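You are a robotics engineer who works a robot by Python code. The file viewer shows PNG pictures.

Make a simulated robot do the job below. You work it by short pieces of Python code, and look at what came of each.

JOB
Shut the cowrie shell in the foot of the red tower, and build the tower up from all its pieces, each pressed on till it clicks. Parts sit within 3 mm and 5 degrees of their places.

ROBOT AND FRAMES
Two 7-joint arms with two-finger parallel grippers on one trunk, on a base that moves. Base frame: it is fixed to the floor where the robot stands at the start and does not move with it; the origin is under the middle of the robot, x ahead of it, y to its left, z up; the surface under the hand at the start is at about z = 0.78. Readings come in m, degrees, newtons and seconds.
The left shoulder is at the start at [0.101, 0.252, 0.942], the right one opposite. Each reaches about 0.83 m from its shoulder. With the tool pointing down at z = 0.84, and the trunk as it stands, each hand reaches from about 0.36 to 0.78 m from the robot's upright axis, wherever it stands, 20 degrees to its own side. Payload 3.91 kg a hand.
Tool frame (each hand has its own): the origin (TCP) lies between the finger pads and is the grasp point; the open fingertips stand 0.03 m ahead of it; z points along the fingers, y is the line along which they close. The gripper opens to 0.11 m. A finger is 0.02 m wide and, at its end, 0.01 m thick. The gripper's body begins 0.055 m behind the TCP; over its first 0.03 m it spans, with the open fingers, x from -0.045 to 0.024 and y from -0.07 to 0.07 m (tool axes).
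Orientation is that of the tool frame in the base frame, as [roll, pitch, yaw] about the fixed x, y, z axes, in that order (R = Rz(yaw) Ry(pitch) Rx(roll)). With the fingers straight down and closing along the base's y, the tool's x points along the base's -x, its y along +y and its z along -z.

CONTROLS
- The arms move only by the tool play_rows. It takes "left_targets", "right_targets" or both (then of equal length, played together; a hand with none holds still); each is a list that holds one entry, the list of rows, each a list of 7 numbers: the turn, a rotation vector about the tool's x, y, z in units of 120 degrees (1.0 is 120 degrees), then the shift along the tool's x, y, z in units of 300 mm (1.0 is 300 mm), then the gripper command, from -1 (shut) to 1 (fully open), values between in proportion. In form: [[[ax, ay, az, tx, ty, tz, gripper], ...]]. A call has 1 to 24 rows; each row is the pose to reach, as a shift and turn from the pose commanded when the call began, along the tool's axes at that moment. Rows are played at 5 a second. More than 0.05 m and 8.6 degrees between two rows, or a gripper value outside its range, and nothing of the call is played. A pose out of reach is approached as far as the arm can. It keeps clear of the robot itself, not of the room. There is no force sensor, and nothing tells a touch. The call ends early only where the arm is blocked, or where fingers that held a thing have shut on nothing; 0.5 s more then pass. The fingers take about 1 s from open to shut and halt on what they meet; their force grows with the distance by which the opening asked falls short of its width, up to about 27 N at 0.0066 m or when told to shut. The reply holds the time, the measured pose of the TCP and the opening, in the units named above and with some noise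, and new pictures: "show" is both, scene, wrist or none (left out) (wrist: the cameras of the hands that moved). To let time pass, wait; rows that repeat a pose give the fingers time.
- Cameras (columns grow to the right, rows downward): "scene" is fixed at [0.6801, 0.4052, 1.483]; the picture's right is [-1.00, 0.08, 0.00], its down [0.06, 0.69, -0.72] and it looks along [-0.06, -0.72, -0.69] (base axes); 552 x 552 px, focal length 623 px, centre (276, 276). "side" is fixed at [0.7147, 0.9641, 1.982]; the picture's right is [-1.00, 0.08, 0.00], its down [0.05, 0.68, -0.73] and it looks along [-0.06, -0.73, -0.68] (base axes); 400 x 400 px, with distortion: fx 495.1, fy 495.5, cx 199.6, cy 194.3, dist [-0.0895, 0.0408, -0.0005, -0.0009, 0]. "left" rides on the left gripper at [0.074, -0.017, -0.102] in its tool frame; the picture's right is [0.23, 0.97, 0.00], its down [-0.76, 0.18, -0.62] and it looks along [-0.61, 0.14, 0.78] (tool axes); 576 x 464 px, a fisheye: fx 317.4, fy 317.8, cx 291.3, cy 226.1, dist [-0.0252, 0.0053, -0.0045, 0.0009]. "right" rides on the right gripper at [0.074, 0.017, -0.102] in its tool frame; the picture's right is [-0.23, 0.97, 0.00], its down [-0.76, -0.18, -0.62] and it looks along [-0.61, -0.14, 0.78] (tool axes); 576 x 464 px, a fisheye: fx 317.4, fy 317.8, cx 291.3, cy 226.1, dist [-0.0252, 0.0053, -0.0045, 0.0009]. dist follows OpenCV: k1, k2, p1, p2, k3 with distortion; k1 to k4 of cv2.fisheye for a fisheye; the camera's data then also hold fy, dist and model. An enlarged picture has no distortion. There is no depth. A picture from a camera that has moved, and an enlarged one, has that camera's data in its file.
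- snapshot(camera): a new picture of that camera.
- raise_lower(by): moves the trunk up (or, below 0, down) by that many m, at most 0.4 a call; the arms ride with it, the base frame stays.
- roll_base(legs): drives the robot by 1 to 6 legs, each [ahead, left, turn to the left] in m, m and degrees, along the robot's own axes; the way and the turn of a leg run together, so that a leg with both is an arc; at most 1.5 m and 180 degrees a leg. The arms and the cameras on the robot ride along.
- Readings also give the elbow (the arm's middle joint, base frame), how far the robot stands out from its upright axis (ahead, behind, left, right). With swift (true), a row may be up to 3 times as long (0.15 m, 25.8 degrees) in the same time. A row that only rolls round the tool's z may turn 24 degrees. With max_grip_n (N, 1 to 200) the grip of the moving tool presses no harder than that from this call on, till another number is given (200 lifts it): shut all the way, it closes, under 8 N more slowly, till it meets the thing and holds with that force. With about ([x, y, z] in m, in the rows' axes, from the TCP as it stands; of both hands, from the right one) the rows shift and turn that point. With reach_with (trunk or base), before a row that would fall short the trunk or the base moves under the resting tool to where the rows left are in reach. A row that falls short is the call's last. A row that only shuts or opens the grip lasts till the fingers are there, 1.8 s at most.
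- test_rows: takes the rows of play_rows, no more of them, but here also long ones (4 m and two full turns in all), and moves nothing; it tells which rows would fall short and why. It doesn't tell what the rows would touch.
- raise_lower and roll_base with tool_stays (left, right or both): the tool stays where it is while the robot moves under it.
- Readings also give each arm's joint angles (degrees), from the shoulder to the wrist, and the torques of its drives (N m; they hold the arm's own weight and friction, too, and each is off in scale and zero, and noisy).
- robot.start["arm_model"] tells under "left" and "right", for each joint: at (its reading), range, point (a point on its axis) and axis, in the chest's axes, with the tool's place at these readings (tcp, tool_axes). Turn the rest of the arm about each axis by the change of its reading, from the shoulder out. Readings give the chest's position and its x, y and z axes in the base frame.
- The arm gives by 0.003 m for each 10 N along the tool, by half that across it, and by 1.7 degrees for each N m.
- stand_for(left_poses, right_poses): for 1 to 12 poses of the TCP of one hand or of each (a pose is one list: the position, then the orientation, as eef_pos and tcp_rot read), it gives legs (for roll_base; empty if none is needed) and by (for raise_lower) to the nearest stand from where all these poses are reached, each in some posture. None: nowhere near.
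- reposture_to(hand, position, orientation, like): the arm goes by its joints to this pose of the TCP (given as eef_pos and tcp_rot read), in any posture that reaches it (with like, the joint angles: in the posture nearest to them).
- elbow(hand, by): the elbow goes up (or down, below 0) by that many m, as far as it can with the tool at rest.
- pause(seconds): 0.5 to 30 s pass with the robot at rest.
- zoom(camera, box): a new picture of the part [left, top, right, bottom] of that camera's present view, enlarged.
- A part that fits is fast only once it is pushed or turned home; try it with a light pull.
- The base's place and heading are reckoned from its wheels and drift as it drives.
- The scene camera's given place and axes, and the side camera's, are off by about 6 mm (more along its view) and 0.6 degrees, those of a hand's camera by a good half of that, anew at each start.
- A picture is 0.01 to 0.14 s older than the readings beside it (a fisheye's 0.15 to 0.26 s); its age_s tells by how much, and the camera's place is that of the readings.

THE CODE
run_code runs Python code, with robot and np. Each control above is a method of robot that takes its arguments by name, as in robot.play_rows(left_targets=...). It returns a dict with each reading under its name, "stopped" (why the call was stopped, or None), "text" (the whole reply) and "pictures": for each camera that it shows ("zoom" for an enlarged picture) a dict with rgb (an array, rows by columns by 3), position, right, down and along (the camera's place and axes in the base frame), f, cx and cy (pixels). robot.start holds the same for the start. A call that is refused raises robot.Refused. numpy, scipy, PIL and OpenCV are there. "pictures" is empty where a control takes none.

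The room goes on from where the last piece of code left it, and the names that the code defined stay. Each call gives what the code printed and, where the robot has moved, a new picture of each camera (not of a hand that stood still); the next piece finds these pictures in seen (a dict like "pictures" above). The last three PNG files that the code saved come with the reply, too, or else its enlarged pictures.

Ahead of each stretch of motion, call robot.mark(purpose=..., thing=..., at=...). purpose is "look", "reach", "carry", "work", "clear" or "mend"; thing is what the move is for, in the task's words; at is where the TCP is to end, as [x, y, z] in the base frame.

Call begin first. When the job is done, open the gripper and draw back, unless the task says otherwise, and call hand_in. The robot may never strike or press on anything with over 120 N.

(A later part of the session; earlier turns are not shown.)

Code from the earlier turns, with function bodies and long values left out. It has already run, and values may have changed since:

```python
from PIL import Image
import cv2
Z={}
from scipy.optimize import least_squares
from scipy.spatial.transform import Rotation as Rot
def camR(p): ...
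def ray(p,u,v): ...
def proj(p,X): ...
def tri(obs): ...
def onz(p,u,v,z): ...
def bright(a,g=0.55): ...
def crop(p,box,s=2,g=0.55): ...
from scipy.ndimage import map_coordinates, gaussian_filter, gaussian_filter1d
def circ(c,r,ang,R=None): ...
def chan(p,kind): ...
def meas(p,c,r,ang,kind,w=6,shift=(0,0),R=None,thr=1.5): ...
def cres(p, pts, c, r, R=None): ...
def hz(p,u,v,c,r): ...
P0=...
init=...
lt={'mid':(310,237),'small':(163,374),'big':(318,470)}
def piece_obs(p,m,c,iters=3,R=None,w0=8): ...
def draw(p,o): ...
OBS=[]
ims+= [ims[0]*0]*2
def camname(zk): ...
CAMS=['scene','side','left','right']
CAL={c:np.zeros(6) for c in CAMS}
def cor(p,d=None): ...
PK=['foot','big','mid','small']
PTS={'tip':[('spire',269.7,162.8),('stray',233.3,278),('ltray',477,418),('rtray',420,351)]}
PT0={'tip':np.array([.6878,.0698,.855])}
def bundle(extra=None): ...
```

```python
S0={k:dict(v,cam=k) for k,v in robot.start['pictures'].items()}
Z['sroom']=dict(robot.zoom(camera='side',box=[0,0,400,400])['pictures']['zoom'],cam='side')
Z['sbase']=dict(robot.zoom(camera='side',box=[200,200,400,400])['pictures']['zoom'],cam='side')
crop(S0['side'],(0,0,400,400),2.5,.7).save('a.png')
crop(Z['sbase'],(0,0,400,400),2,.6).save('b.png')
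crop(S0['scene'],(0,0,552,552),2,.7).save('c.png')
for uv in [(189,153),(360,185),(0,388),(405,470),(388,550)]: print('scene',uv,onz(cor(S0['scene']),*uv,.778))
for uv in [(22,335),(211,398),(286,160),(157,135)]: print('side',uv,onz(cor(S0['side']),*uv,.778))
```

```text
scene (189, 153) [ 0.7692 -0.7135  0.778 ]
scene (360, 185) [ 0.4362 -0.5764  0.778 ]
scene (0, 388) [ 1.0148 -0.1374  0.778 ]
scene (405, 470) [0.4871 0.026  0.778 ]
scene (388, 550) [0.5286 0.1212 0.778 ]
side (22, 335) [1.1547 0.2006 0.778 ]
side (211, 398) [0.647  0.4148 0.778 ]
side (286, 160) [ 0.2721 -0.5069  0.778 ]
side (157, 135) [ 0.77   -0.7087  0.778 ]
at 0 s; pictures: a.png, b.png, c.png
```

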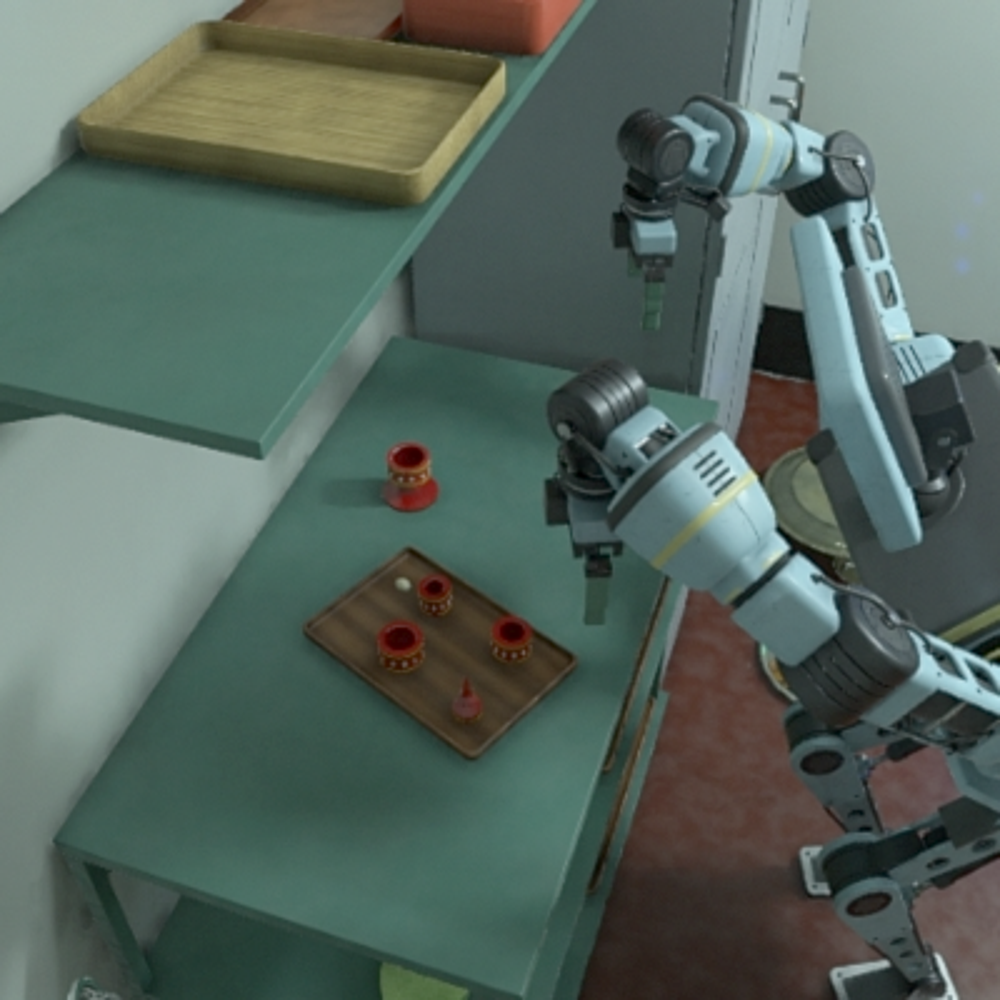

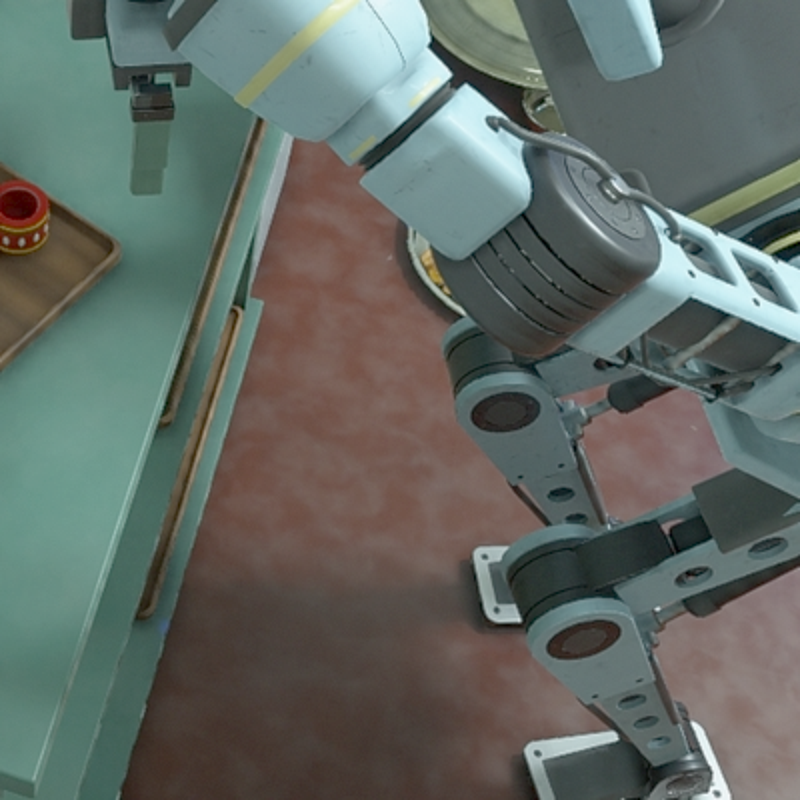

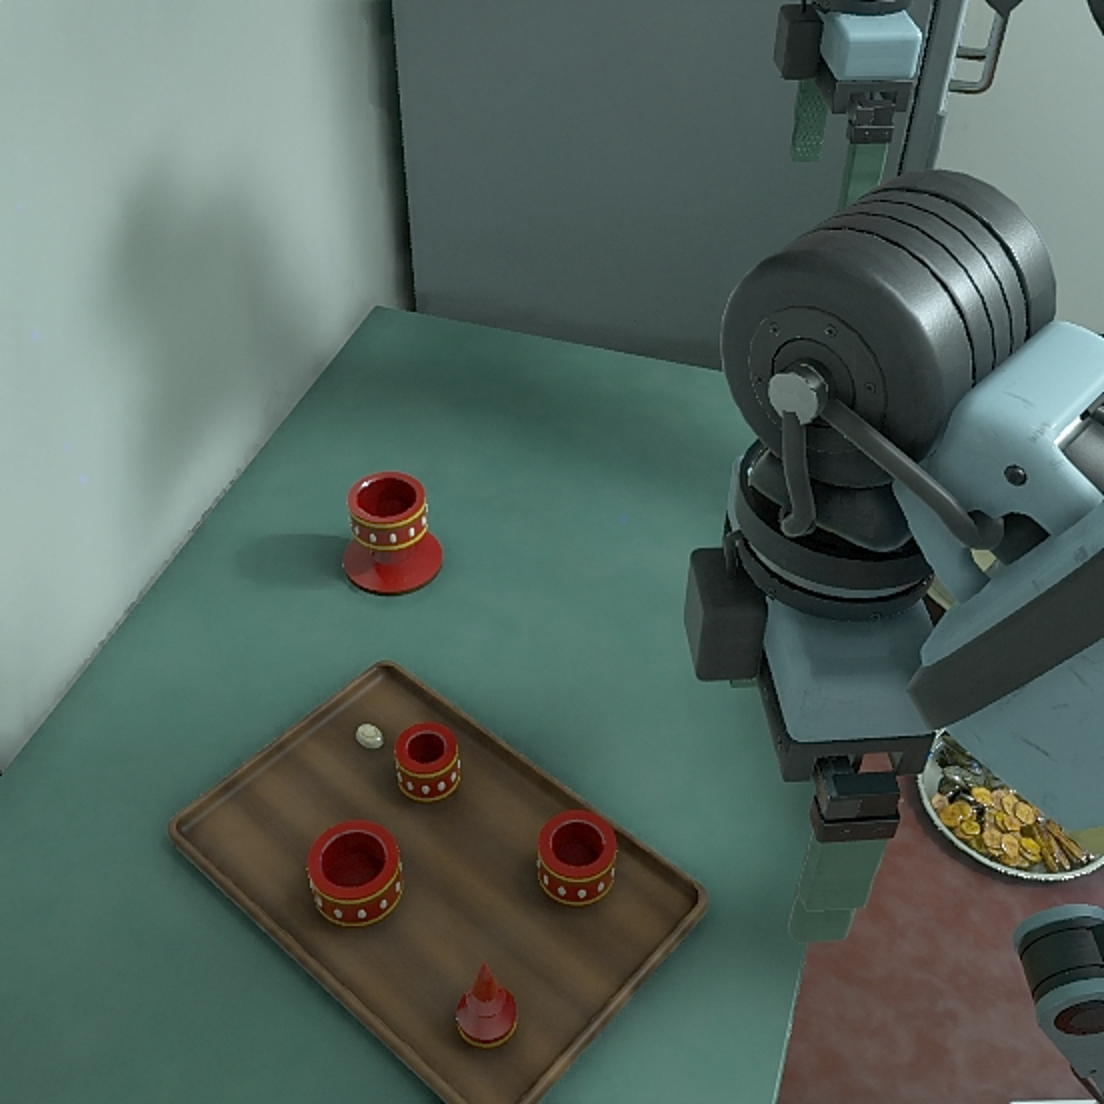

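```python
n=np.array([np.cos(np.radians(-22.3)),np.sin(np.radians(-22.3)),0])
sd=cor(S0['side']); sc=cor(S0['scene'])
for uv in [(0,86),(31,62)]:
    o,d=ray(sd,*uv); t=(1.0-n@o)/(n@d); print('shelf back',o+t*d); zs=(o+t*d)[2]
for uv in [(104,178),(238,0),(170,85)]:
    q=onz(sd,*uv,zs); print('shelf front',q,n@q)
for uv in [(460,395),(490,430),(525,440),(551,433)]: print('dish',onz(sc,*uv,.03))
sb=cor(Z['sbase'])
for uv in [(237,274),(242,311),(262,373)]: print('foot',onz(sb,*uv,.02))
for uv in [(215,10),(250,42),(270,58)]: print('plate',onz(sb,*uv,.02))
for uv in [(130,150),(65,390)]: print('low shelf',[ (z,round(float(n@onz(sb,*uv,z)),3)) for z in (.1,.2,.3,.4)])
def poses(yaw):
    return [[*p,180,0,yaw] for p in [(.761,-.143,.812),(.748,-.3285,.88),(.748,-.3285,1.03),(.765,-.022,.82),(.72,-.103,.82),(.628,-.023,.82),(.688,.07,.82),(.688,.07,.95)]]
for yaw in (180,160,200):
    r=robot.stand_for(right_poses=poses(yaw)); print(yaw,'R',r['text'])
    r=robot.stand_for(left_poses=poses(yaw)); print(yaw,'L',r['text'])
```

```text
shelf back [ 1.079  -0.0045  1.4365]
shelf back [ 1.0329 -0.1169  1.4323]
shelf front [0.8303 0.3165 1.4323] 0.648071538888453
shelf front [ 0.4992 -0.4507  1.4323] 0.6328348545631045
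shelf front [0.7095 0.0181 1.4323] 0.6495513335689778
dish [ 0.0727 -0.593   0.03  ]
dish [ 0.0253 -0.4753  0.03  ]
dish [-0.0576 -0.4384  0.03  ]
dish [-0.1352 -0.4539  0.03  ]
foot [ 0.0931 -0.1615  0.02  ]
foot [ 0.1052 -0.0712  0.02  ]
foot [0.0996 0.0702 0.02  ]
plate [-0.0617 -1.016   0.02  ]
plate [-0.1296 -0.8801  0.02  ]
plate [-0.1688 -0.815   0.02  ]
low shelf [(0.1, 0.448), (0.2, 0.44), (0.3, 0.432), (0.4, 0.424)]
low shelf [(0.1, 0.442), (0.2, 0.434), (0.3, 0.427), (0.4, 0.419)]
180 R legs: [[0.15, 0.0, 0.0], [0.0, 0.0, 15.0]]
by: 0.0
180 L legs: [[0.075, -0.15, 0.0], [0.0, 0.0, -60.0]]
by: 0.1
160 R legs: [[0.15, 0.0, 0.0], [0.0, 0.0, 15.0]]
by: 0.0
160 L legs: [[0.075, -0.15, 0.0], [0.0, 0.0, -60.0]]
by: 0.1
200 R legs: [[0.15, 0.0, 0.0], [0.0, 0.0, 15.0]]
by: 0.0
200 L legs: [[0.075, -0.15, 0.0], [0.0, 0.0, -60.0]]
by: 0.1
at 0 s; pictures: scene, side
```

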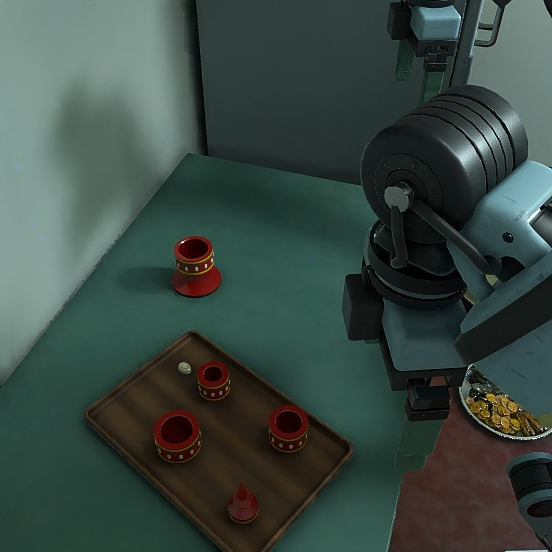

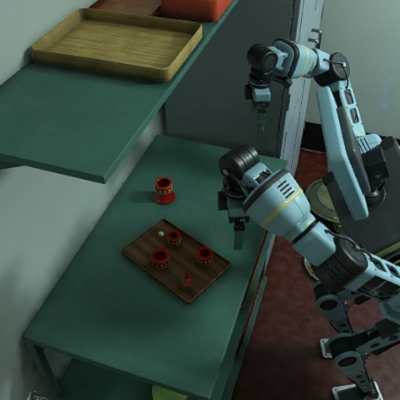

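```python
print('knee',tri([(sc,535,505),(sb,252,206)]))
for uv,y in [((221,175),-.12),((252,285),.12)]:
    o,d=ray(sb,*uv); print(o+d*(y-o[1])/d[1])
print('stall corner',tri([(cor(S0['left']),430,115),(cor(S0['right']),540,80)]))
print('tray corners')
print(tri([(sc,353,450),(cor(Z['ltray']),383,52),(cor(Z['rtray']),256,52)]))
print(tri([(sc,192,331),(cor(Z['ltray']),5,358)]))
print(tri([(sd,188,303),(cor(S0['left']),281,155),(cor(Z['rtray']),454,257)]))
print(onz(sc,84,414,.795))
Z['rfing']=dict(robot.zoom(camera='scene',box=[370,20,470,120])['pictures']['zoom'],cam='scene')
Z['rf1']=dict(robot.zoom(camera='right',box=[110,175,240,305])['pictures']['zoom'],cam='right')
Z['rf2']=dict(robot.zoom(camera='right',box=[390,130,520,260])['pictures']['zoom'],cam='right')
crop(Z['tray1'],(90,110,210,230),6,.7).save('a.png')
Image.fromarray(np.hstack([bright(Z['rf1']['rgb'],.7),bright(Z['rf2']['rgb'],.7)])).save('b.png')
crop(Z['rfing'],(0,0,552,552),1.5,.7).save('c.png')
```

```text
knee (array([ 0.1319, -0.1185,  0.3466]), [np.float64(4.7), np.float64(4.7)])
[ 0.2093 -0.12    0.4614]
[0.2152 0.12   0.4714]
stall corner (array([0.7055, 0.7261, 0.0418]), [np.float64(3.4), np.float64(3.4)])
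tray corners
(array([0.548 , 0.    , 0.7885]), [np.float64(0.7), np.float64(0.1), np.float64(0.8)])
(array([ 0.7529, -0.2141,  0.7875]), [np.float64(0.0), np.float64(0.0)])
(array([0.6868, 0.1345, 0.792 ]), [np.float64(1.8), np.float64(1.3), np.float64(2.4)])
[ 0.8888 -0.0743  0.795 ]
at 0 s; pictures: a.png, b.png, c.png
```

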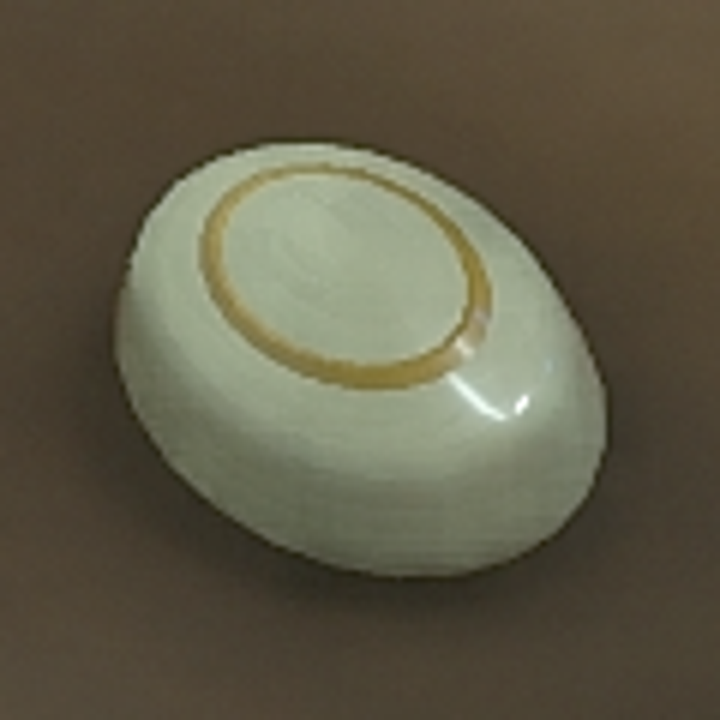

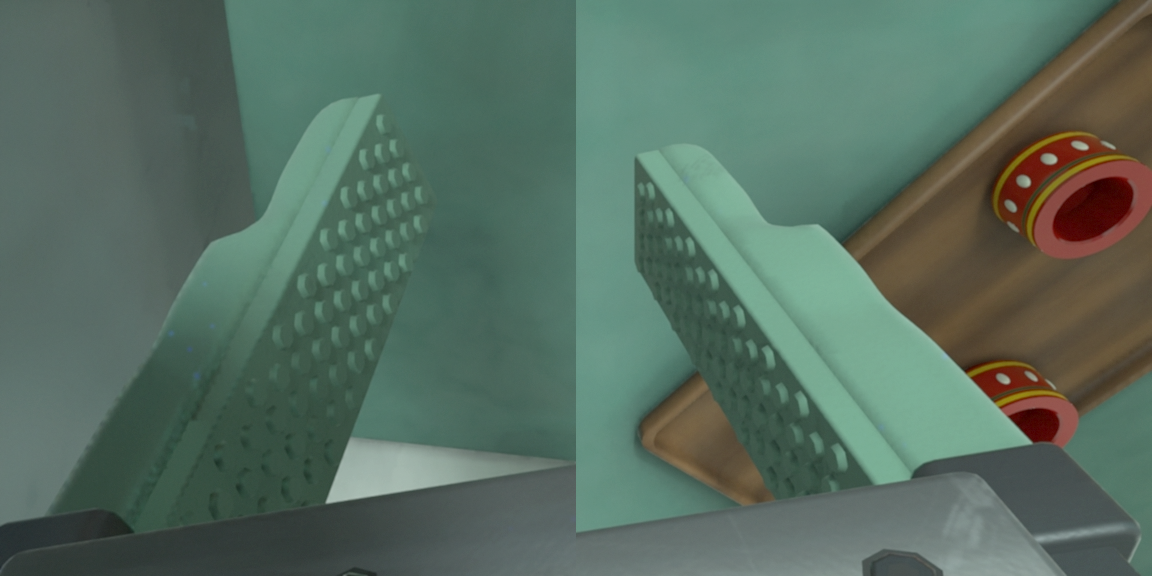

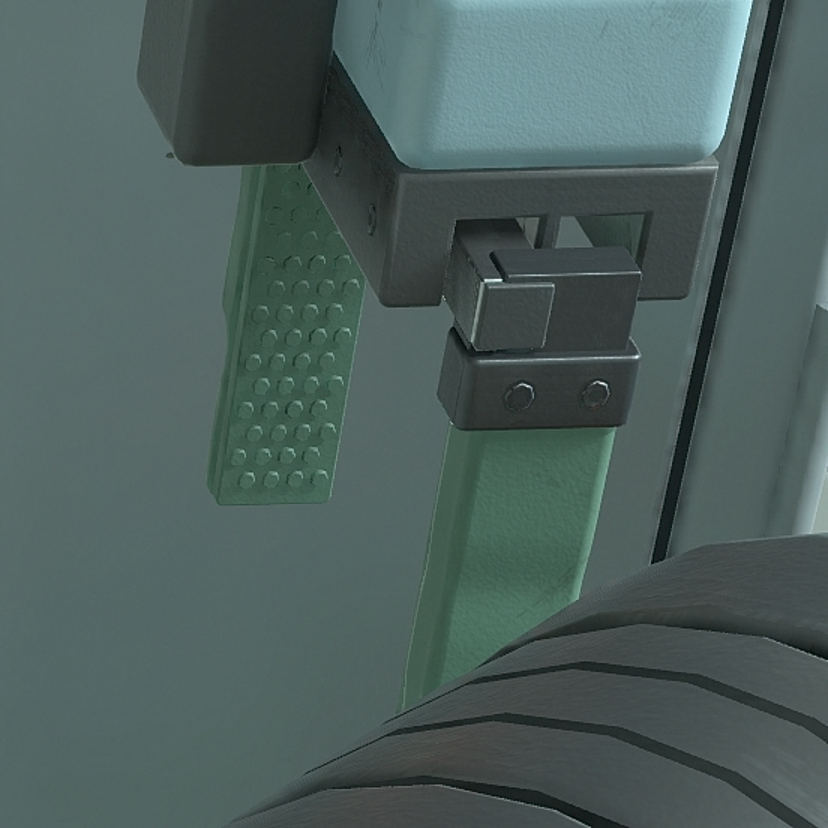

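```python
def Rof(rpy): return Rot.from_euler('xyz',rpy,degrees=True).as_matrix()
def Rdown(yaw): return Rof([180,0,yaw])
st=robot.start; am=st['arm_model']
Rch=np.array(st['chest axes']).T
Rt0=Rch@np.array(am['right']['tool_axes']).T; print(Rt0, np.array(st['chest position'])+Rch@am['right']['tcp'])
Rt0b=Rch@np.array(am['right']['tool_axes']); print(Rt0b)
T0=np.array(st['right_eef_pos']); R0=Rof(st['right_tcp_rot'])
for k,uv,y in [('rf1',(381,95),-.055),('rf1',(435,199),-.055),('rf2',(60,155),.055),('rf2',(60,263),.055),('rfing',(217/1.5,505/1.5),-.055),('rfing',(331/1.5,503/1.5),-.055)]:
    for p in (Z[k],cor(Z[k])):
        o,d=ray(p,*uv); o=R0.T@(o-T0); d=R0.T@d; print(k,o+d*(y-o[1])/d[1],o+d*(.03-o[2])/d[2],end=' | ')
    print()
# shell silhouette
def shell_contour(p,uv,rad):
    a=gaussian_filter(p['rgb'].astype(float),(.7,.7,0))[...,1]; u,v=uv
    m=(a>np.median(a[v-rad:v+rad,u-rad:u+rad])+14).astype(np.uint8); k,l=cv2.connectedComponents(m)
    c=max(cv2.findContours((l==l[v,u]).astype(np.uint8),cv2.RETR_EXTERNAL,cv2.CHAIN_APPROX_NONE)[0],key=len)[:,0]+.5
    return c
c=shell_contour(Z['tray1'],(150,185),70)
P=np.array([onz(cor(Z['tray1']),*q,.79)[:2] for q in c]); print(cv2.fitEllipse((P*1000).astype(np.float32)))
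ring=[(207,255),(240,190),(315,168),(400,190),(460,240),(482,300),(450,358),(370,378),(290,355),(235,312)]
P=np.array([onz(cor(Z['tray1']),90+u/6,110+v/6,.794)[:2] for u,v in ring]); print(cv2.fitEllipse((P*1000).astype(np.float32)))
print('shell',tri([(cor(Z['tray1']),150,170),(cor(Z['stray']),106.5,93.5),(cor(Z['ltray']),133,397)]))
```

```text
[[-1.      0.0002  0.001 ]
 [ 0.0002  1.     -0.0004]
 [-0.001  -0.0004 -1.    ]] [ 0.433  -0.3532  1.1062]
[[-0.21   -0.0001 -0.9777]
 [ 0.0004  1.     -0.0002]
 [ 0.9777 -0.0004 -0.21  ]]
rf1 [ 0.0052 -0.055   0.0322] [ 0.0063 -0.0539  0.03  ] | rf1 [ 0.0084 -0.055   0.029 ] [ 0.0079 -0.0555  0.03  ] | 
rf1 [-0.0134 -0.055   0.0323] [-0.0119 -0.0538  0.03  ] | rf1 [-0.01  -0.055  0.029] [-0.0107 -0.0555  0.03  ] | 
rf2 [0.0065 0.055  0.0305] [0.0068 0.0549 0.03  ] | rf2 [0.0091 0.055  0.0282] [0.0082 0.0555 0.03  ] | 
rf2 [-0.012  0.055  0.03 ] [-0.012  0.055  0.03 ] | rf2 [-0.0096  0.055   0.0279] [-0.011   0.0556  0.03  ] | 
rfing [-0.0086 -0.055   0.0345] [-0.0113 -0.046   0.03  ] | rfing [-0.0106 -0.055   0.0308] [-0.0111 -0.0534  0.03  ] | 
rfing [ 0.0113 -0.055   0.035 ] [ 0.0082 -0.0453  0.03  ] | rfing [ 0.0092 -0.055   0.031 ] [ 0.0085 -0.0529  0.03  ] | 
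((761.1345825195312, -143.4557647705078), (16.153139114379883, 23.11809730529785), 35.12564468383789)
((761.275634765625, -144.3616485595703), (8.55778980255127, 12.18317699432373), 46.238037109375)
shell (array([ 0.761 , -0.1432,  0.7901]), [np.float64(0.1), np.float64(0.2), np.float64(0.2)])
at 0 s; pictures: none, as the robot has not moved
```

```python
def mkrows(T,R,wps):
    return [[*(Rot.from_matrix(R.T@Rw).as_rotvec()/np.radians(120)),*(R.T@(np.array(p)-T)/.3),g] for p,Rw,g in wps]
def fl(rows): return [[[float(x) for x in r] for r in rows]]
path=[((.761,-.143,.88),136),((.761,-.143,.812),136),((.761,-.143,.92),136),((.748,-.3285,.92),160),((.748,-.3285,.86),160),((.748,-.3285,.92),160),((.765,-.022,.9),180),((.765,-.022,.825),180),((.765,-.022,.92),180),((.748,-.3285,.95),170),((.628,-.023,.9),180),((.628,-.023,.825),180),((.748,-.3285,.98),170),((.688,.07,.92),180),((.688,.07,.82),180),((.688,.07,.95),180),((.748,-.3285,1.02),170),((.748,-.3285,1.06),170)]
for bx,by,bh in [(.1,0,0),(.13,0,0),(.12,0,8),(.14,0,8)]:
    Rb=Rof([0,0,bh])
    w=[(Rb.T@(np.array(p)-[bx,by,0]),Rb.T@Rdown(y),1) for p,y in path]
    r=robot.test_rows(right_targets=fl(mkrows(T0,R0,w))); print((bx,by,bh),r['text'])
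```

```text
(0.1, 0, 0) right hand would fall short: row 1, 2, 3, 4, 7, 8, 9, 10, 11, 12, 13, 14, 15, 16, 17, 18 (row 1: joint 2 at its end (1 is at the shoulder); short by 0.12 m and 14.0 degrees; another posture of the arm reaches the last pose; with reach_with the robot looks for a place from which the rows are in reach)
(0.13, 0, 0) right hand would fall short: row 1, 2, 3, 4, 7, 8, 9, 10, 11, 12, 13, 14, 15, 16, 17, 18 (row 1: joint 2 at its end (1 is at the shoulder); short by 0.089 m and 11.0 degrees; another posture of the arm reaches the last pose; with reach_with the robot looks for a place from which the rows are in reach)
(0.12, 0, 8) right hand would fall short: row 7, 8, 9, 10, 11, 12, 14, 15, 16, 17 (row 7: joint 2 at its end (1 is at the shoulder); short by 0.11 m and 8.0 degrees; another posture of the arm reaches the last pose; with reach_with the robot looks for a place from which the rows are in reach)
(0.14, 0, 8) right hand would fall short: row 7, 8, 9, 10, 11, 12, 14, 15, 16, 17 (row 7: joint 2 at its end (1 is at the shoulder); short by 0.094 m and 6.0 degrees; another posture of the arm reaches the last pose; with reach_with the robot looks for a place from which the rows are in reach)
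at 0 s; pictures: scene, side
```

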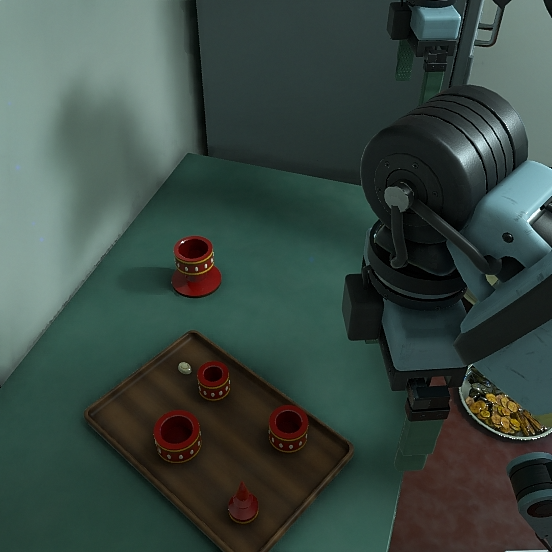

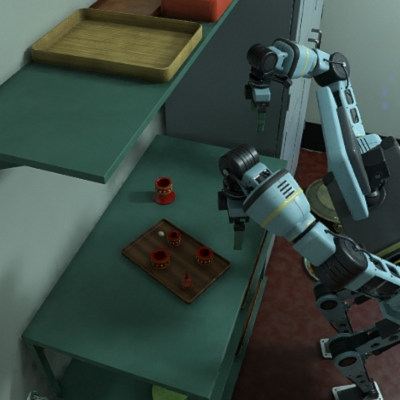

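```python
def fk(side,q,chp=None,chR=None,full=False):
    m=am[side]; chp=np.array(st['chest position']) if chp is None else chp; chR=Rch if chR is None else chR
    R=np.eye(3);t=np.zeros(3);pts=[]
    for i in range(7):
        a=np.array(m['axis'][i]);a=a/np.linalg.norm(a);p=np.array(m['point'][i]);pts.append(chp+chR@(R@p+t))
        Ri=cv2.Rodrigues(a*np.radians(q[i]-m['at'][i]))[0]; t=t+R@(p-Ri@p); R=R@Ri
    T=chp+chR@(R@m['tcp']+t); Rr=chR@R@np.array(m['tool_axes']).T
    return (T,Rr,np.array(pts)) if full else (T,Rr)
def ik(side,T,R,q0,mg=3,**kw):
    rg=np.array(am[side]['range']); lo,hi=rg[:,0]+mg,rg[:,1]-mg
    def f(q):
        t,r=fk(side,q,**kw); return np.r_[(t-T)*1000,np.degrees(cv2.Rodrigues(R.T@r)[0].ravel())*3,(q-q0)*.002,np.clip(20-np.minimum(q-rg[:,0],rg[:,1]-q),0,None)*.02]
    s=least_squares(f,np.clip(q0,lo+.01,hi-.01),bounds=(lo,hi),max_nfev=60); return s.x,np.linalg.norm(s.fun[:6])
key=[((.761,-.143,.812),150),((.748,-.3285,.86),170),((.765,-.022,.825),180),((.765,-.022,.92),180),((.628,-.023,.825),180),((.688,.07,.82),180),((.688,.07,.93),180),((.748,-.3285,1.04),170)]
np.set_printoptions(linewidth=200)
for (bx,by,bh),q0 in [((.13,0,8),np.array([160,30,-110,60,120,-90,30.])),((.13,0,8),np.array([160,30,110,60,-120,-90,30.])),((.2,.15,10),np.array(am['right']['at'])),((.22,.2,0),np.array(am['right']['at'])),((.18,.08,20),np.array(am['right']['at']))]:
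    Rb=Rof([0,0,bh]); print(bx,by,bh); q=q0
    for p,y in key:
        q,e=ik('right',Rb.T@(np.array(p)-[bx,by,0]),Rb.T@Rdown(y),q); print('  ',p,np.round(q),round(e,1),Rb@fk('right',q,full=True)[2][3]+[bx,by,0])
```

```text
0.13 0 8
   (0.761, -0.143, 0.812) [ 151.   36. -113.   86.  108.  -82.   83.] 0.0 [ 0.5553 -0.3706  1.0369]
   (0.748, -0.3285, 0.86) [ 156.   59. -110.   88.  104.  -94.   45.] 0.0 [ 0.4798 -0.4787  1.0219]
   (0.765, -0.022, 0.825) [136.  20. -89.  74.  96. -95.  62.] 0.0 [ 0.5938 -0.2769  0.9833]
   (0.765, -0.022, 0.92) [ 149.   17.  -94.   66.  107. -100.   58.] 0.0 [ 0.5796 -0.2616  1.0505]
   (0.628, -0.023, 0.825) [144.  29. -95. 108. 103. -88.  86.] 0.0 [ 0.5766 -0.3274  1.0193]
   (0.688, 0.07, 0.82) [139.  11. -93.  81. 100. -91.  78.] 0.0 [ 0.5937 -0.2238  0.9992]
   (0.688, 0.07, 0.93) [151.   8. -92.  73. 111. -98.  73.] 0.0 [ 0.5733 -0.2118  1.0678]
   (0.748, -0.3285, 1.04) [ 167.   49. -101.   69.  107. -112.   39.] 11.9 [ 0.4877 -0.4394  1.0848]
0.13 0 8
   (0.761, -0.143, 0.812) [ 163.  -20.  144.   74. -133.  -77.    9.] 40.5 [ 0.5263 -0.1009  1.1   ]
   (0.748, -0.3285, 0.86) [ 164.  -17.  123.   88. -126.  -74.  -37.] 0.0 [ 0.5266 -0.124   1.1166]
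   (0.765, -0.022, 0.825) [ 145.  -20.  144.   23. -139. -102.   14.] 62.9 [ 0.5616 -0.0959  1.0047]
   (0.765, -0.022, 0.92) [ 155.  -20.  144.   23. -139. -108.   14.] 49.6 [ 0.5463 -0.0981  1.0574]
   (0.628, -0.023, 0.825) [ 147.  -20.  144.   35. -132. -112.    7.] 164.9 [ 0.5588 -0.0963  1.0175]
   (0.688, 0.07, 0.82) [ 136.  -20.  144.    5. -128. -112.   28.] 102.2 [ 0.5673 -0.0951  0.9596]
   (0.688, 0.07, 0.93) [ 148.  -20.  144.    5. -125. -112.   30.] 94.1 [ 0.5568 -0.0966  1.0252]
   (0.748, -0.3285, 1.04) [ 162.  -15.   93.   66. -118. -108.  -36.] 0.0 [ 0.5294 -0.1395  1.1215]
0.2 0.15 10
   (0.761, -0.143, 0.812) [  9. 132.  17. 108. 122. -63.  67.] 0.0 [ 0.5222 -0.2935  1.127 ]
   (0.748, -0.3285, 0.86) [ 31. 114.   2.  92. 114. -83.  23.] 0.0 [ 0.4432 -0.3708  1.0744]
   (0.765, -0.022, 0.825) [-17. 132.  58. 106. 110. -79.  60.] 0.0 [ 0.5894 -0.2714  1.0626]
   (0.765, -0.022, 0.92) [-12. 133.  66. 100. 116. -92.  58.] 0.0 [ 0.5788 -0.2672  1.0876]
   (0.628, -0.023, 0.825) [-17. 120.  68. 135. 107. -84.  81.] 0.0 [ 0.5533 -0.3216  1.0393]
   (0.688, 0.07, 0.82) [-34. 138.  82. 118. 103. -87.  85.] 0.0 [ 0.6305 -0.2332  1.0178]
   (0.688, 0.07, 0.93) [-21. 140.  85. 110. 117. -95.  81.] 0.0 [ 0.6115 -0.2261  1.0775]
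   (0.748, -0.3285, 1.04) [  29.  129.   13.   71.  127. -102.   13.] 0.0 [ 0.4505 -0.3208  1.148 ]
0.22 0.2 0
   (0.761, -0.143, 0.812) [ -3. 135.  31. 101. 120. -67.  62.] 0.0 [ 0.5038 -0.2755  1.1098]
   (0.748, -0.3285, 0.86) [  7. 121.  23.  83. 118. -82.  15.] 0.0 [ 0.4409 -0.331   1.0814]
   (0.765, -0.022, 0.825) [-25. 138.  68. 102. 108. -82.  55.] 0.0 [ 0.5647 -0.2548  1.0469]
   (0.765, -0.022, 0.92) [-22. 139.  78.  95. 113. -95.  53.] 0.0 [ 0.5592 -0.2485  1.0692]
   (0.628, -0.023, 0.825) [-23. 125.  73. 132. 106. -84.  73.] 0.0 [ 0.5129 -0.3087  1.0362]
   (0.688, 0.07, 0.82) [-40. 144.  89. 115. 101. -92.  79.] 0.0 [ 0.6009 -0.2259  0.9961]
   (0.688, 0.07, 0.93) [-25. 144.  90. 109. 115. -96.  75.] 6.1 [ 0.5785 -0.2236  1.0674]
   (0.748, -0.3285, 1.04) [  10.  133.   32.   60.  124. -104.    6.] 0.0 [ 0.4563 -0.2858  1.1384]
0.18 0.08 20
   (0.761, -0.143, 0.812) [ 16. 125.  14. 113. 116. -67.  79.] 0.0 [ 0.5501 -0.3413  1.1091]
   (0.748, -0.3285, 0.86) [ 57. 115. -22. 102. 113. -83.  32.] 0.0 [ 0.4527 -0.4153  1.0741]
   (0.765, -0.022, 0.825) [ -2. 135.  37. 109. 119. -68.  62.] 0.0 [ 0.6072 -0.2679  1.1145]
   (0.765, -0.022, 0.92) [  5. 136.  42. 102. 126. -81.  59.] 0.0 [ 0.5855 -0.2715  1.1392]
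   (0.628, -0.023, 0.825) [ 10. 131.  35. 136. 116. -65.  83.] 0.0 [ 0.567  -0.3008  1.1351]
   (0.688, 0.07, 0.82) [-17. 140.  61. 117. 111. -75.  87.] 0.0 [ 0.6457 -0.2273  1.0817]
   (0.688, 0.07, 0.93) [-17. 138.  79. 109. 118. -93.  86.] 0.0 [ 0.64   -0.2333  1.0882]
   (0.748, -0.3285, 1.04) [  45.  119.   11.   81.  118. -110.   28.] 0.0 [ 0.4698 -0.3894  1.1109]
at 0 s; pictures: none, as the robot has not moved
```

```python
xs=np.linspace(1.2,-.4,500); ys=np.linspace(1.2,-.8,625)
G=np.stack([*np.meshgrid(xs,ys,indexing='ij'),np.zeros((500,625))],-1).reshape(-1,3)
out=[]
for k in ['left','right','side']:
    p=cor(S0[k]); uv=proj(p,G).astype(np.float32).reshape(500,625,2)
    im=cv2.remap(bright(p['rgb'],.6),uv[...,0],uv[...,1],cv2.INTER_LINEAR)
    for (x,y),c in [((0,0),(255,255,0)),((.2,.13),(0,255,255))]:
        cv2.circle(im,(int((1.2-y)/2*625),int((1.2-x)/1.6*500)),int(.22/2*625),c,1)
    out.append(im)
Image.fromarray(np.hstack(out)).save('a.png')
for bx,by,bh in [(.2,.15,10),(.2,.13,15),(.18,.1,15),(.17,.08,20)]:
    Rb=Rof([0,0,bh])
    w=[(Rb.T@(np.array(p)-[bx,by,0]),Rb.T@Rdown(y),1) for p,y in path]
    r=robot.test_rows(right_targets=fl(mkrows(T0,R0,w))); print((bx,by,bh),r['text'])
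```

```text
(0.2, 0.15, 10) every row is in reach
(0.2, 0.13, 15) every row is in reach
(0.18, 0.1, 15) every row is in reach
(0.17, 0.08, 20) every row is in reach
at 0 s; pictures: scene, side, a.png
```

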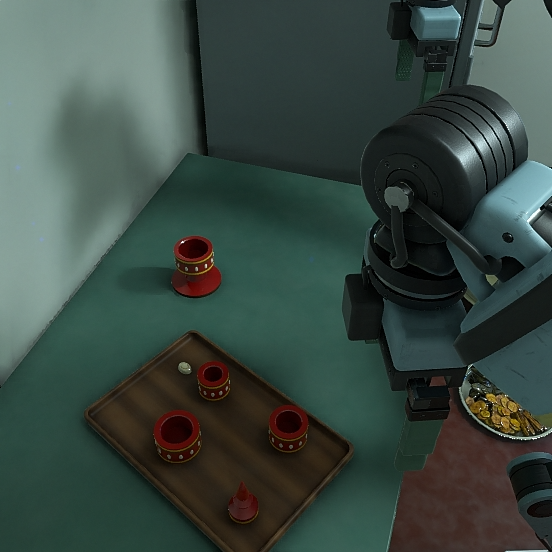

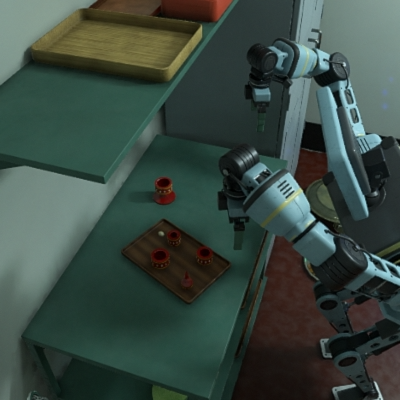

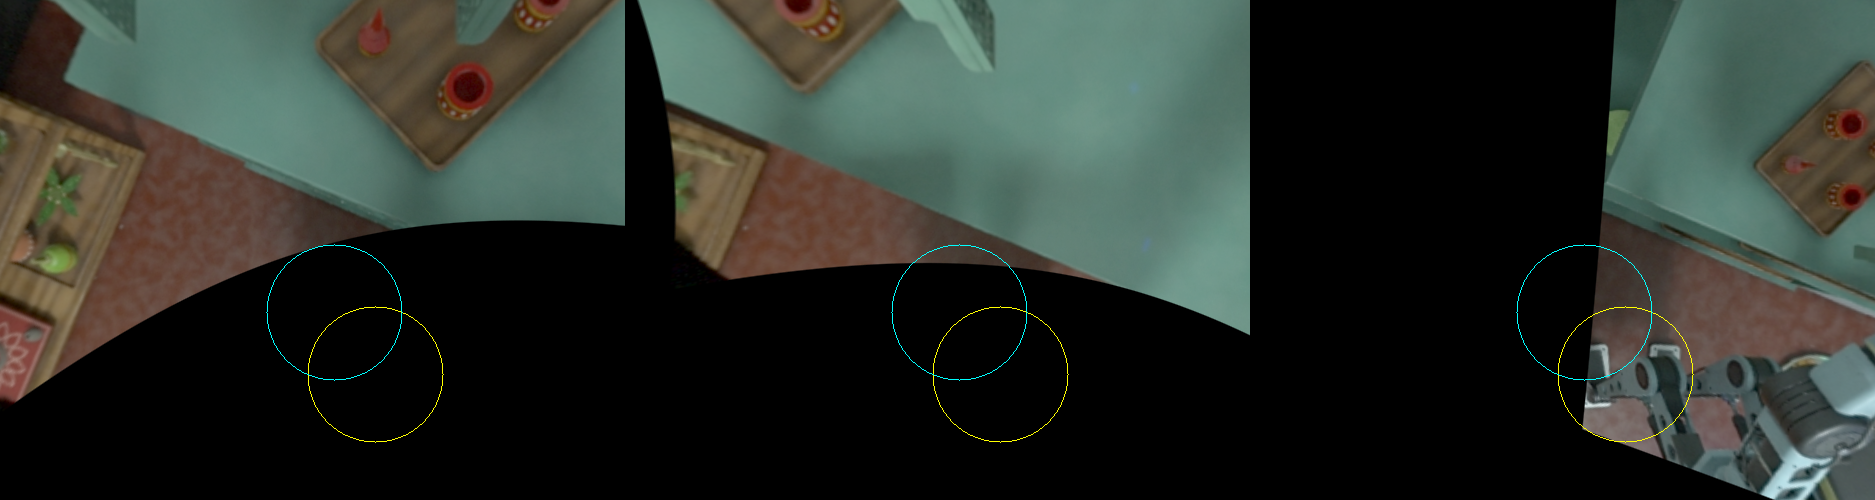

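```python
Z['sshelf']=dict(robot.zoom(camera='side',box=[0,110,130,240])['pictures']['zoom'],cam='side')
Z['swrist']=dict(robot.zoom(camera='side',box=[225,25,345,145])['pictures']['zoom'],cam='side')
p=cor(Z['swrist']); print([ (z,proj(p,[.433,-.353,z])[0]) for z in (1.076,1.296,1.33,1.36)])
p=cor(Z['sshelf']); print([ (z,proj(p,[.8303,.3165,z])[0]) for z in (1.4323,1.41,1.39)])
```

```text
[(1.076, array([105.2753, 317.964 ])), (1.296, array([124.1822, 112.3782])), (1.33, array([127.4588,  76.7494])), (1.36, array([130.4397,  44.3368]))]
[(1.4323, array([321.1071, 209.6593])), (1.41, array([326.3005, 239.0608])), (1.39, array([330.8043, 264.5583]))]
at 0 s; pictures: 043_zoom.png, 044_zoom.png
```

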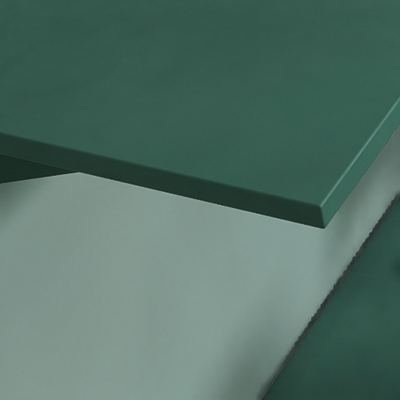

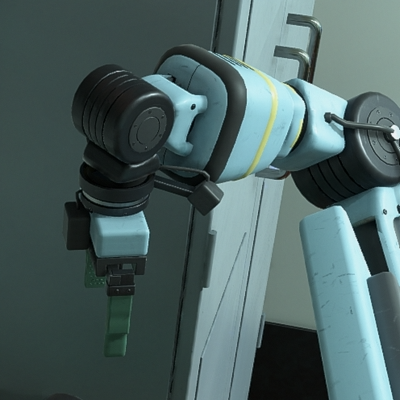

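```python
robot.mark(purpose='reach',thing='cowrie shell',at=[0.69,-0.114,1.106])
r=robot.roll_base(legs=[[0.195,0.09,15]]); print(r['text']); last=r
```

```text
clock: 2.0
left_eef_pos: [0.6975, 0.3665, 1.0998]
left_tcp_rot: [180.0, 0.0, -165.7]
left_grip_width: 0.1099
left_joint angles: [167.4, 13.5, -93.4, 55.4, 119.2, -115.2, 47.3]
left_joint torques: [18.78, 2.66, 4.26, -2.93, -0.08, 0.21, -0.11]
left_elbow: [0.4529, 0.4944, 1.1448]
right_eef_pos: [0.6872, -0.1224, 1.1053]
right_tcp_rot: [180.0, 0.1, -165.7]
right_grip_width: 0.1098
right_joint angles: [27.8, 135.4, 40.2, 89.8, 136.9, -107.4, 28.6]
right_joint torques: [7.4, 8.64, 7.91, -4.69, -0.08, -0.06, -0.02]
right_elbow: [0.4635, -0.3024, 1.1817]
trunk travel left (down, up): [-0.201, 0.313]
robot x, y, heading: [0.1827, 0.1127, 14.4]
stands out: [0.617, 0.324, 0.371, 0.552]
chest position: [0.2626, 0.1348, 0.9539]
chest axes: [[0.7539, 0.192, -0.6283], [-0.2469, 0.969, -0.0002], [0.6088, 0.1553, 0.7779]]
at 2 s; pictures: scene, right, left, side
```

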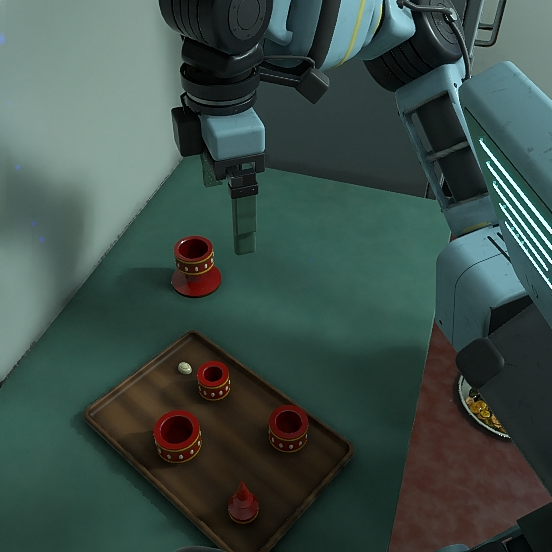

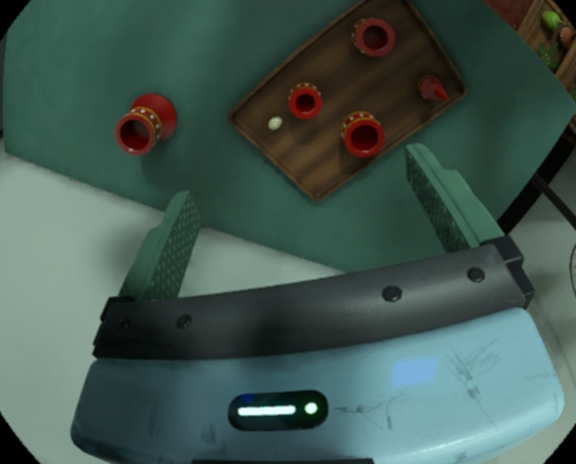

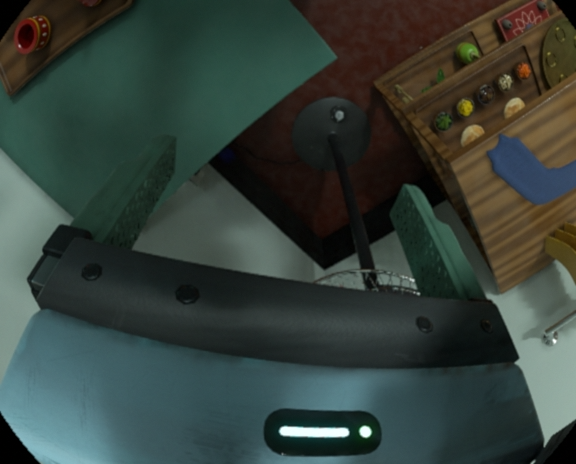

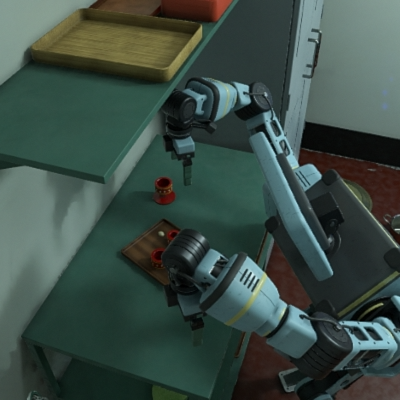

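```python
for zk in Z: Z[zk].setdefault('view',None); Z[zk]['stage']=0
DRIFT=np.zeros(3); VN={}
def cor(p,cal=None,drift=None,vn=None):
    d=(CAL if cal is None else cal)[p['cam']]; drift=DRIFT if drift is None else drift; vn=VN if vn is None else vn
    if p.get('view') in vn: d=d+vn[p['view']]
    q=dict(p); R=camR(p); pos=np.array(p['position'])+R@d[:3]; R=R@cv2.Rodrigues(d[3:])[0]
    if p['cam'] in('scene','side') or p.get('stage',1)==0:
        Rz=cv2.Rodrigues(np.array([0,0,drift[2]]))[0]; c0=np.array([.1,.05,0]); pos=Rz@(pos-c0)+c0+[drift[0],drift[1],0]; R=Rz@R
    q['position']=pos; q['right'],q['down'],q['along']=R.T; return q
def zoomat(name,cam,X,rad,view=None,base=None):
    b=cor(dict((base or seen)[cam] if cam in (base or seen) else S0[cam],cam=cam)); X=np.array(X); u,v=proj(b,X)[0]
    H,W=b['rgb'].shape[:2]; h=max(rad*b['f']/np.linalg.norm(X-b['position']),W/12)
    h=min(h,H/2-1); u=np.clip(u,h,W-h); v=np.clip(v,h,H-h)
    Z[name]=dict(robot.zoom(camera=cam,box=[int(u-h),int(v-h),int(u-h)+int(2*h),int(v-h)+int(2*h)])['pictures']['zoom'],cam=cam,view=view,stage=1)
    if view is not None: VN.setdefault(view,np.zeros(6))
    return Z[name]
RCT=Rt0.T@camR(S0['right']); PCT=np.array([.074,.0173,-.1024]); print(RCT)
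def intool(p):
    q=dict(p); q['position']=PCT; q['right'],q['down'],q['along']=RCT.T; q['stage']=1; q['view']=None; return q
def toolpose(p):
    R=camR(p)@RCT.T; return p['position']-R@PCT,R
FING=[('rf1',(381,95),(1,-1),.11),('rf1',(435,199),(-1,-1),.11),('rf2',(60,155),(1,1),.11),('rf2',(60,263),(-1,1),.11)]
KNOWN=[]
def bundle():
    global DRIFT
    names=list(PTS); vs=list(VN); nP=len(PK); o1=24+8*nP; o2=o1+3*len(names); o3=o2+3; o4=o3+6*len(vs)
    x0=np.concatenate([CAL[c] for c in CAMS]+[np.r_[P0[k]['c'],P0[k]['r'],P0[k]['d1'],P0[k]['d2'],P0[k]['ri'],P0[k]['ry']] for k in PK]+[PT0[n] for n in names]+[DRIFT]+[VN[v] for v in vs]+[[.0093,0,0]])
    def f(x):
        cal={c:x[6*i:6*i+6] for i,c in enumerate(CAMS)}; r=[]; dr=x[o2:o3]; vn={v:x[o3+6*i:o3+6*i+6] for i,v in enumerate(vs)}
        for c in CAMS:
            s=1 if c in('scene','side') else .55
            r.append(cal[c]/(s*np.r_[.004,.004,.006,[np.radians(.4)]*3]))
        r.append(dr/[.006,.006,.01])
        for v in vs: r.append(vn[v]/np.r_[[.0005]*3,[np.radians(.07)]*3])
        cp={}
        def C(zk):
            if zk not in cp: cp[zk]=cor(Z[zk],cal,dr,vn)
            return cp[zk]
        for zk,pk,o in OBS:
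            p=C(zk); y=x[24+8*PK.index(pk):][:8]; wt=.4 if len(o['y1'])==0 else 1
            for k,dz,rr in [('y1',y[4],y[7]),('y2',y[5],y[7]),('top',0,y[3]),('in',0,y[6])]:
                if len(o[k]): r.append(wt*cres(p,o[k][::3],y[:3]+[0,0,dz],rr)/(3 if k=='in' else 1.2))
        for j,n in enumerate(names):
            for zk,u,v in PTS[n]: r.append((proj(C(zk),x[o1+3*j:o1+3+3*j])[0]-[u,v])/1.5)
        for zk,uv,(sx,sy),w in FING:
            r.append((proj(cor(intool(Z[zk]),cal,dr,vn),[sx*x[o4],sy*(w/2+x[o4+1]),.03+x[o4+2]])[0]-uv)/3)
        r.append(x[o4+1:o4+3]/.0005)
        for zk,uv,X,sg in KNOWN: r.append((proj(C(zk),X)[0]-uv)/sg)
        return np.concatenate(r)
    s=least_squares(f,x0,x_scale=1e-3,max_nfev=6); x=s.x
    sd=np.sqrt(np.diag(np.linalg.inv(s.jac.T@s.jac)))
    for i,c in enumerate(CAMS): CAL[c]=x[6*i:6*i+6]; print(c,1000*CAL[c][:3],np.degrees(CAL[c][3:]))
    for i,k in enumerate(PK):
        y=x[24+8*i:][:8]; P0[k].update(c=y[:3],r=y[3],d1=y[4],d2=y[5],ri=y[6],ry=y[7]); print(k,y,1000*sd[24+8*i:][:3])
    for j,n in enumerate(names): PT0[n]=x[o1+3*j:o1+3+3*j]; print(n,PT0[n])
    DRIFT=x[o2:o3]; print('drift',DRIFT,'finger',x[o4:])
    for i,v in enumerate(vs): VN[v]=x[o3+6*i:o3+6*i+6]; print(v,VN[v][:3]*1000,np.degrees(VN[v][3:]))
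    print('cost',s.cost)
print(toolpose(seen['right']))
ims=[]
for pk in PK:
    p=zoomat('v1'+pk,'right',P0[pk]['c']-[0,0,.015],.05,'v1')
    im=bright(p['rgb'],.7).copy()
    for q in proj(cor(p),circ(P0[pk]['c'],P0[pk]['r'],np.linspace(0,6.28,40))): cv2.circle(im,(int(q[0]),int(q[1])),1,(0,255,255),-1)
    ims.append(im)
for nm,X in [('spire',[.688,.07,.82]),('shell',[.761,-.143,.79])]:
    ims.append(bright(zoomat('v1'+nm,'right',X,.05,'v1')['rgb'],.7))
Image.fromarray(np.vstack([np.hstack(ims[:3]),np.hstack(ims[3:])])).save('a.png')
```

```text
[[-0.2276 -0.7617 -0.6066]
 [ 0.9738 -0.1779 -0.1419]
 [ 0.0002 -0.6229  0.7823]]
(array([ 0.6881, -0.123 ,  1.1049]), array([[-0.9687, -0.2482,  0.0015],
       [-0.2482,  0.9687, -0.0001],
       [-0.0014, -0.0005, -1.    ]]))
at 2 s; pictures: a.png
```

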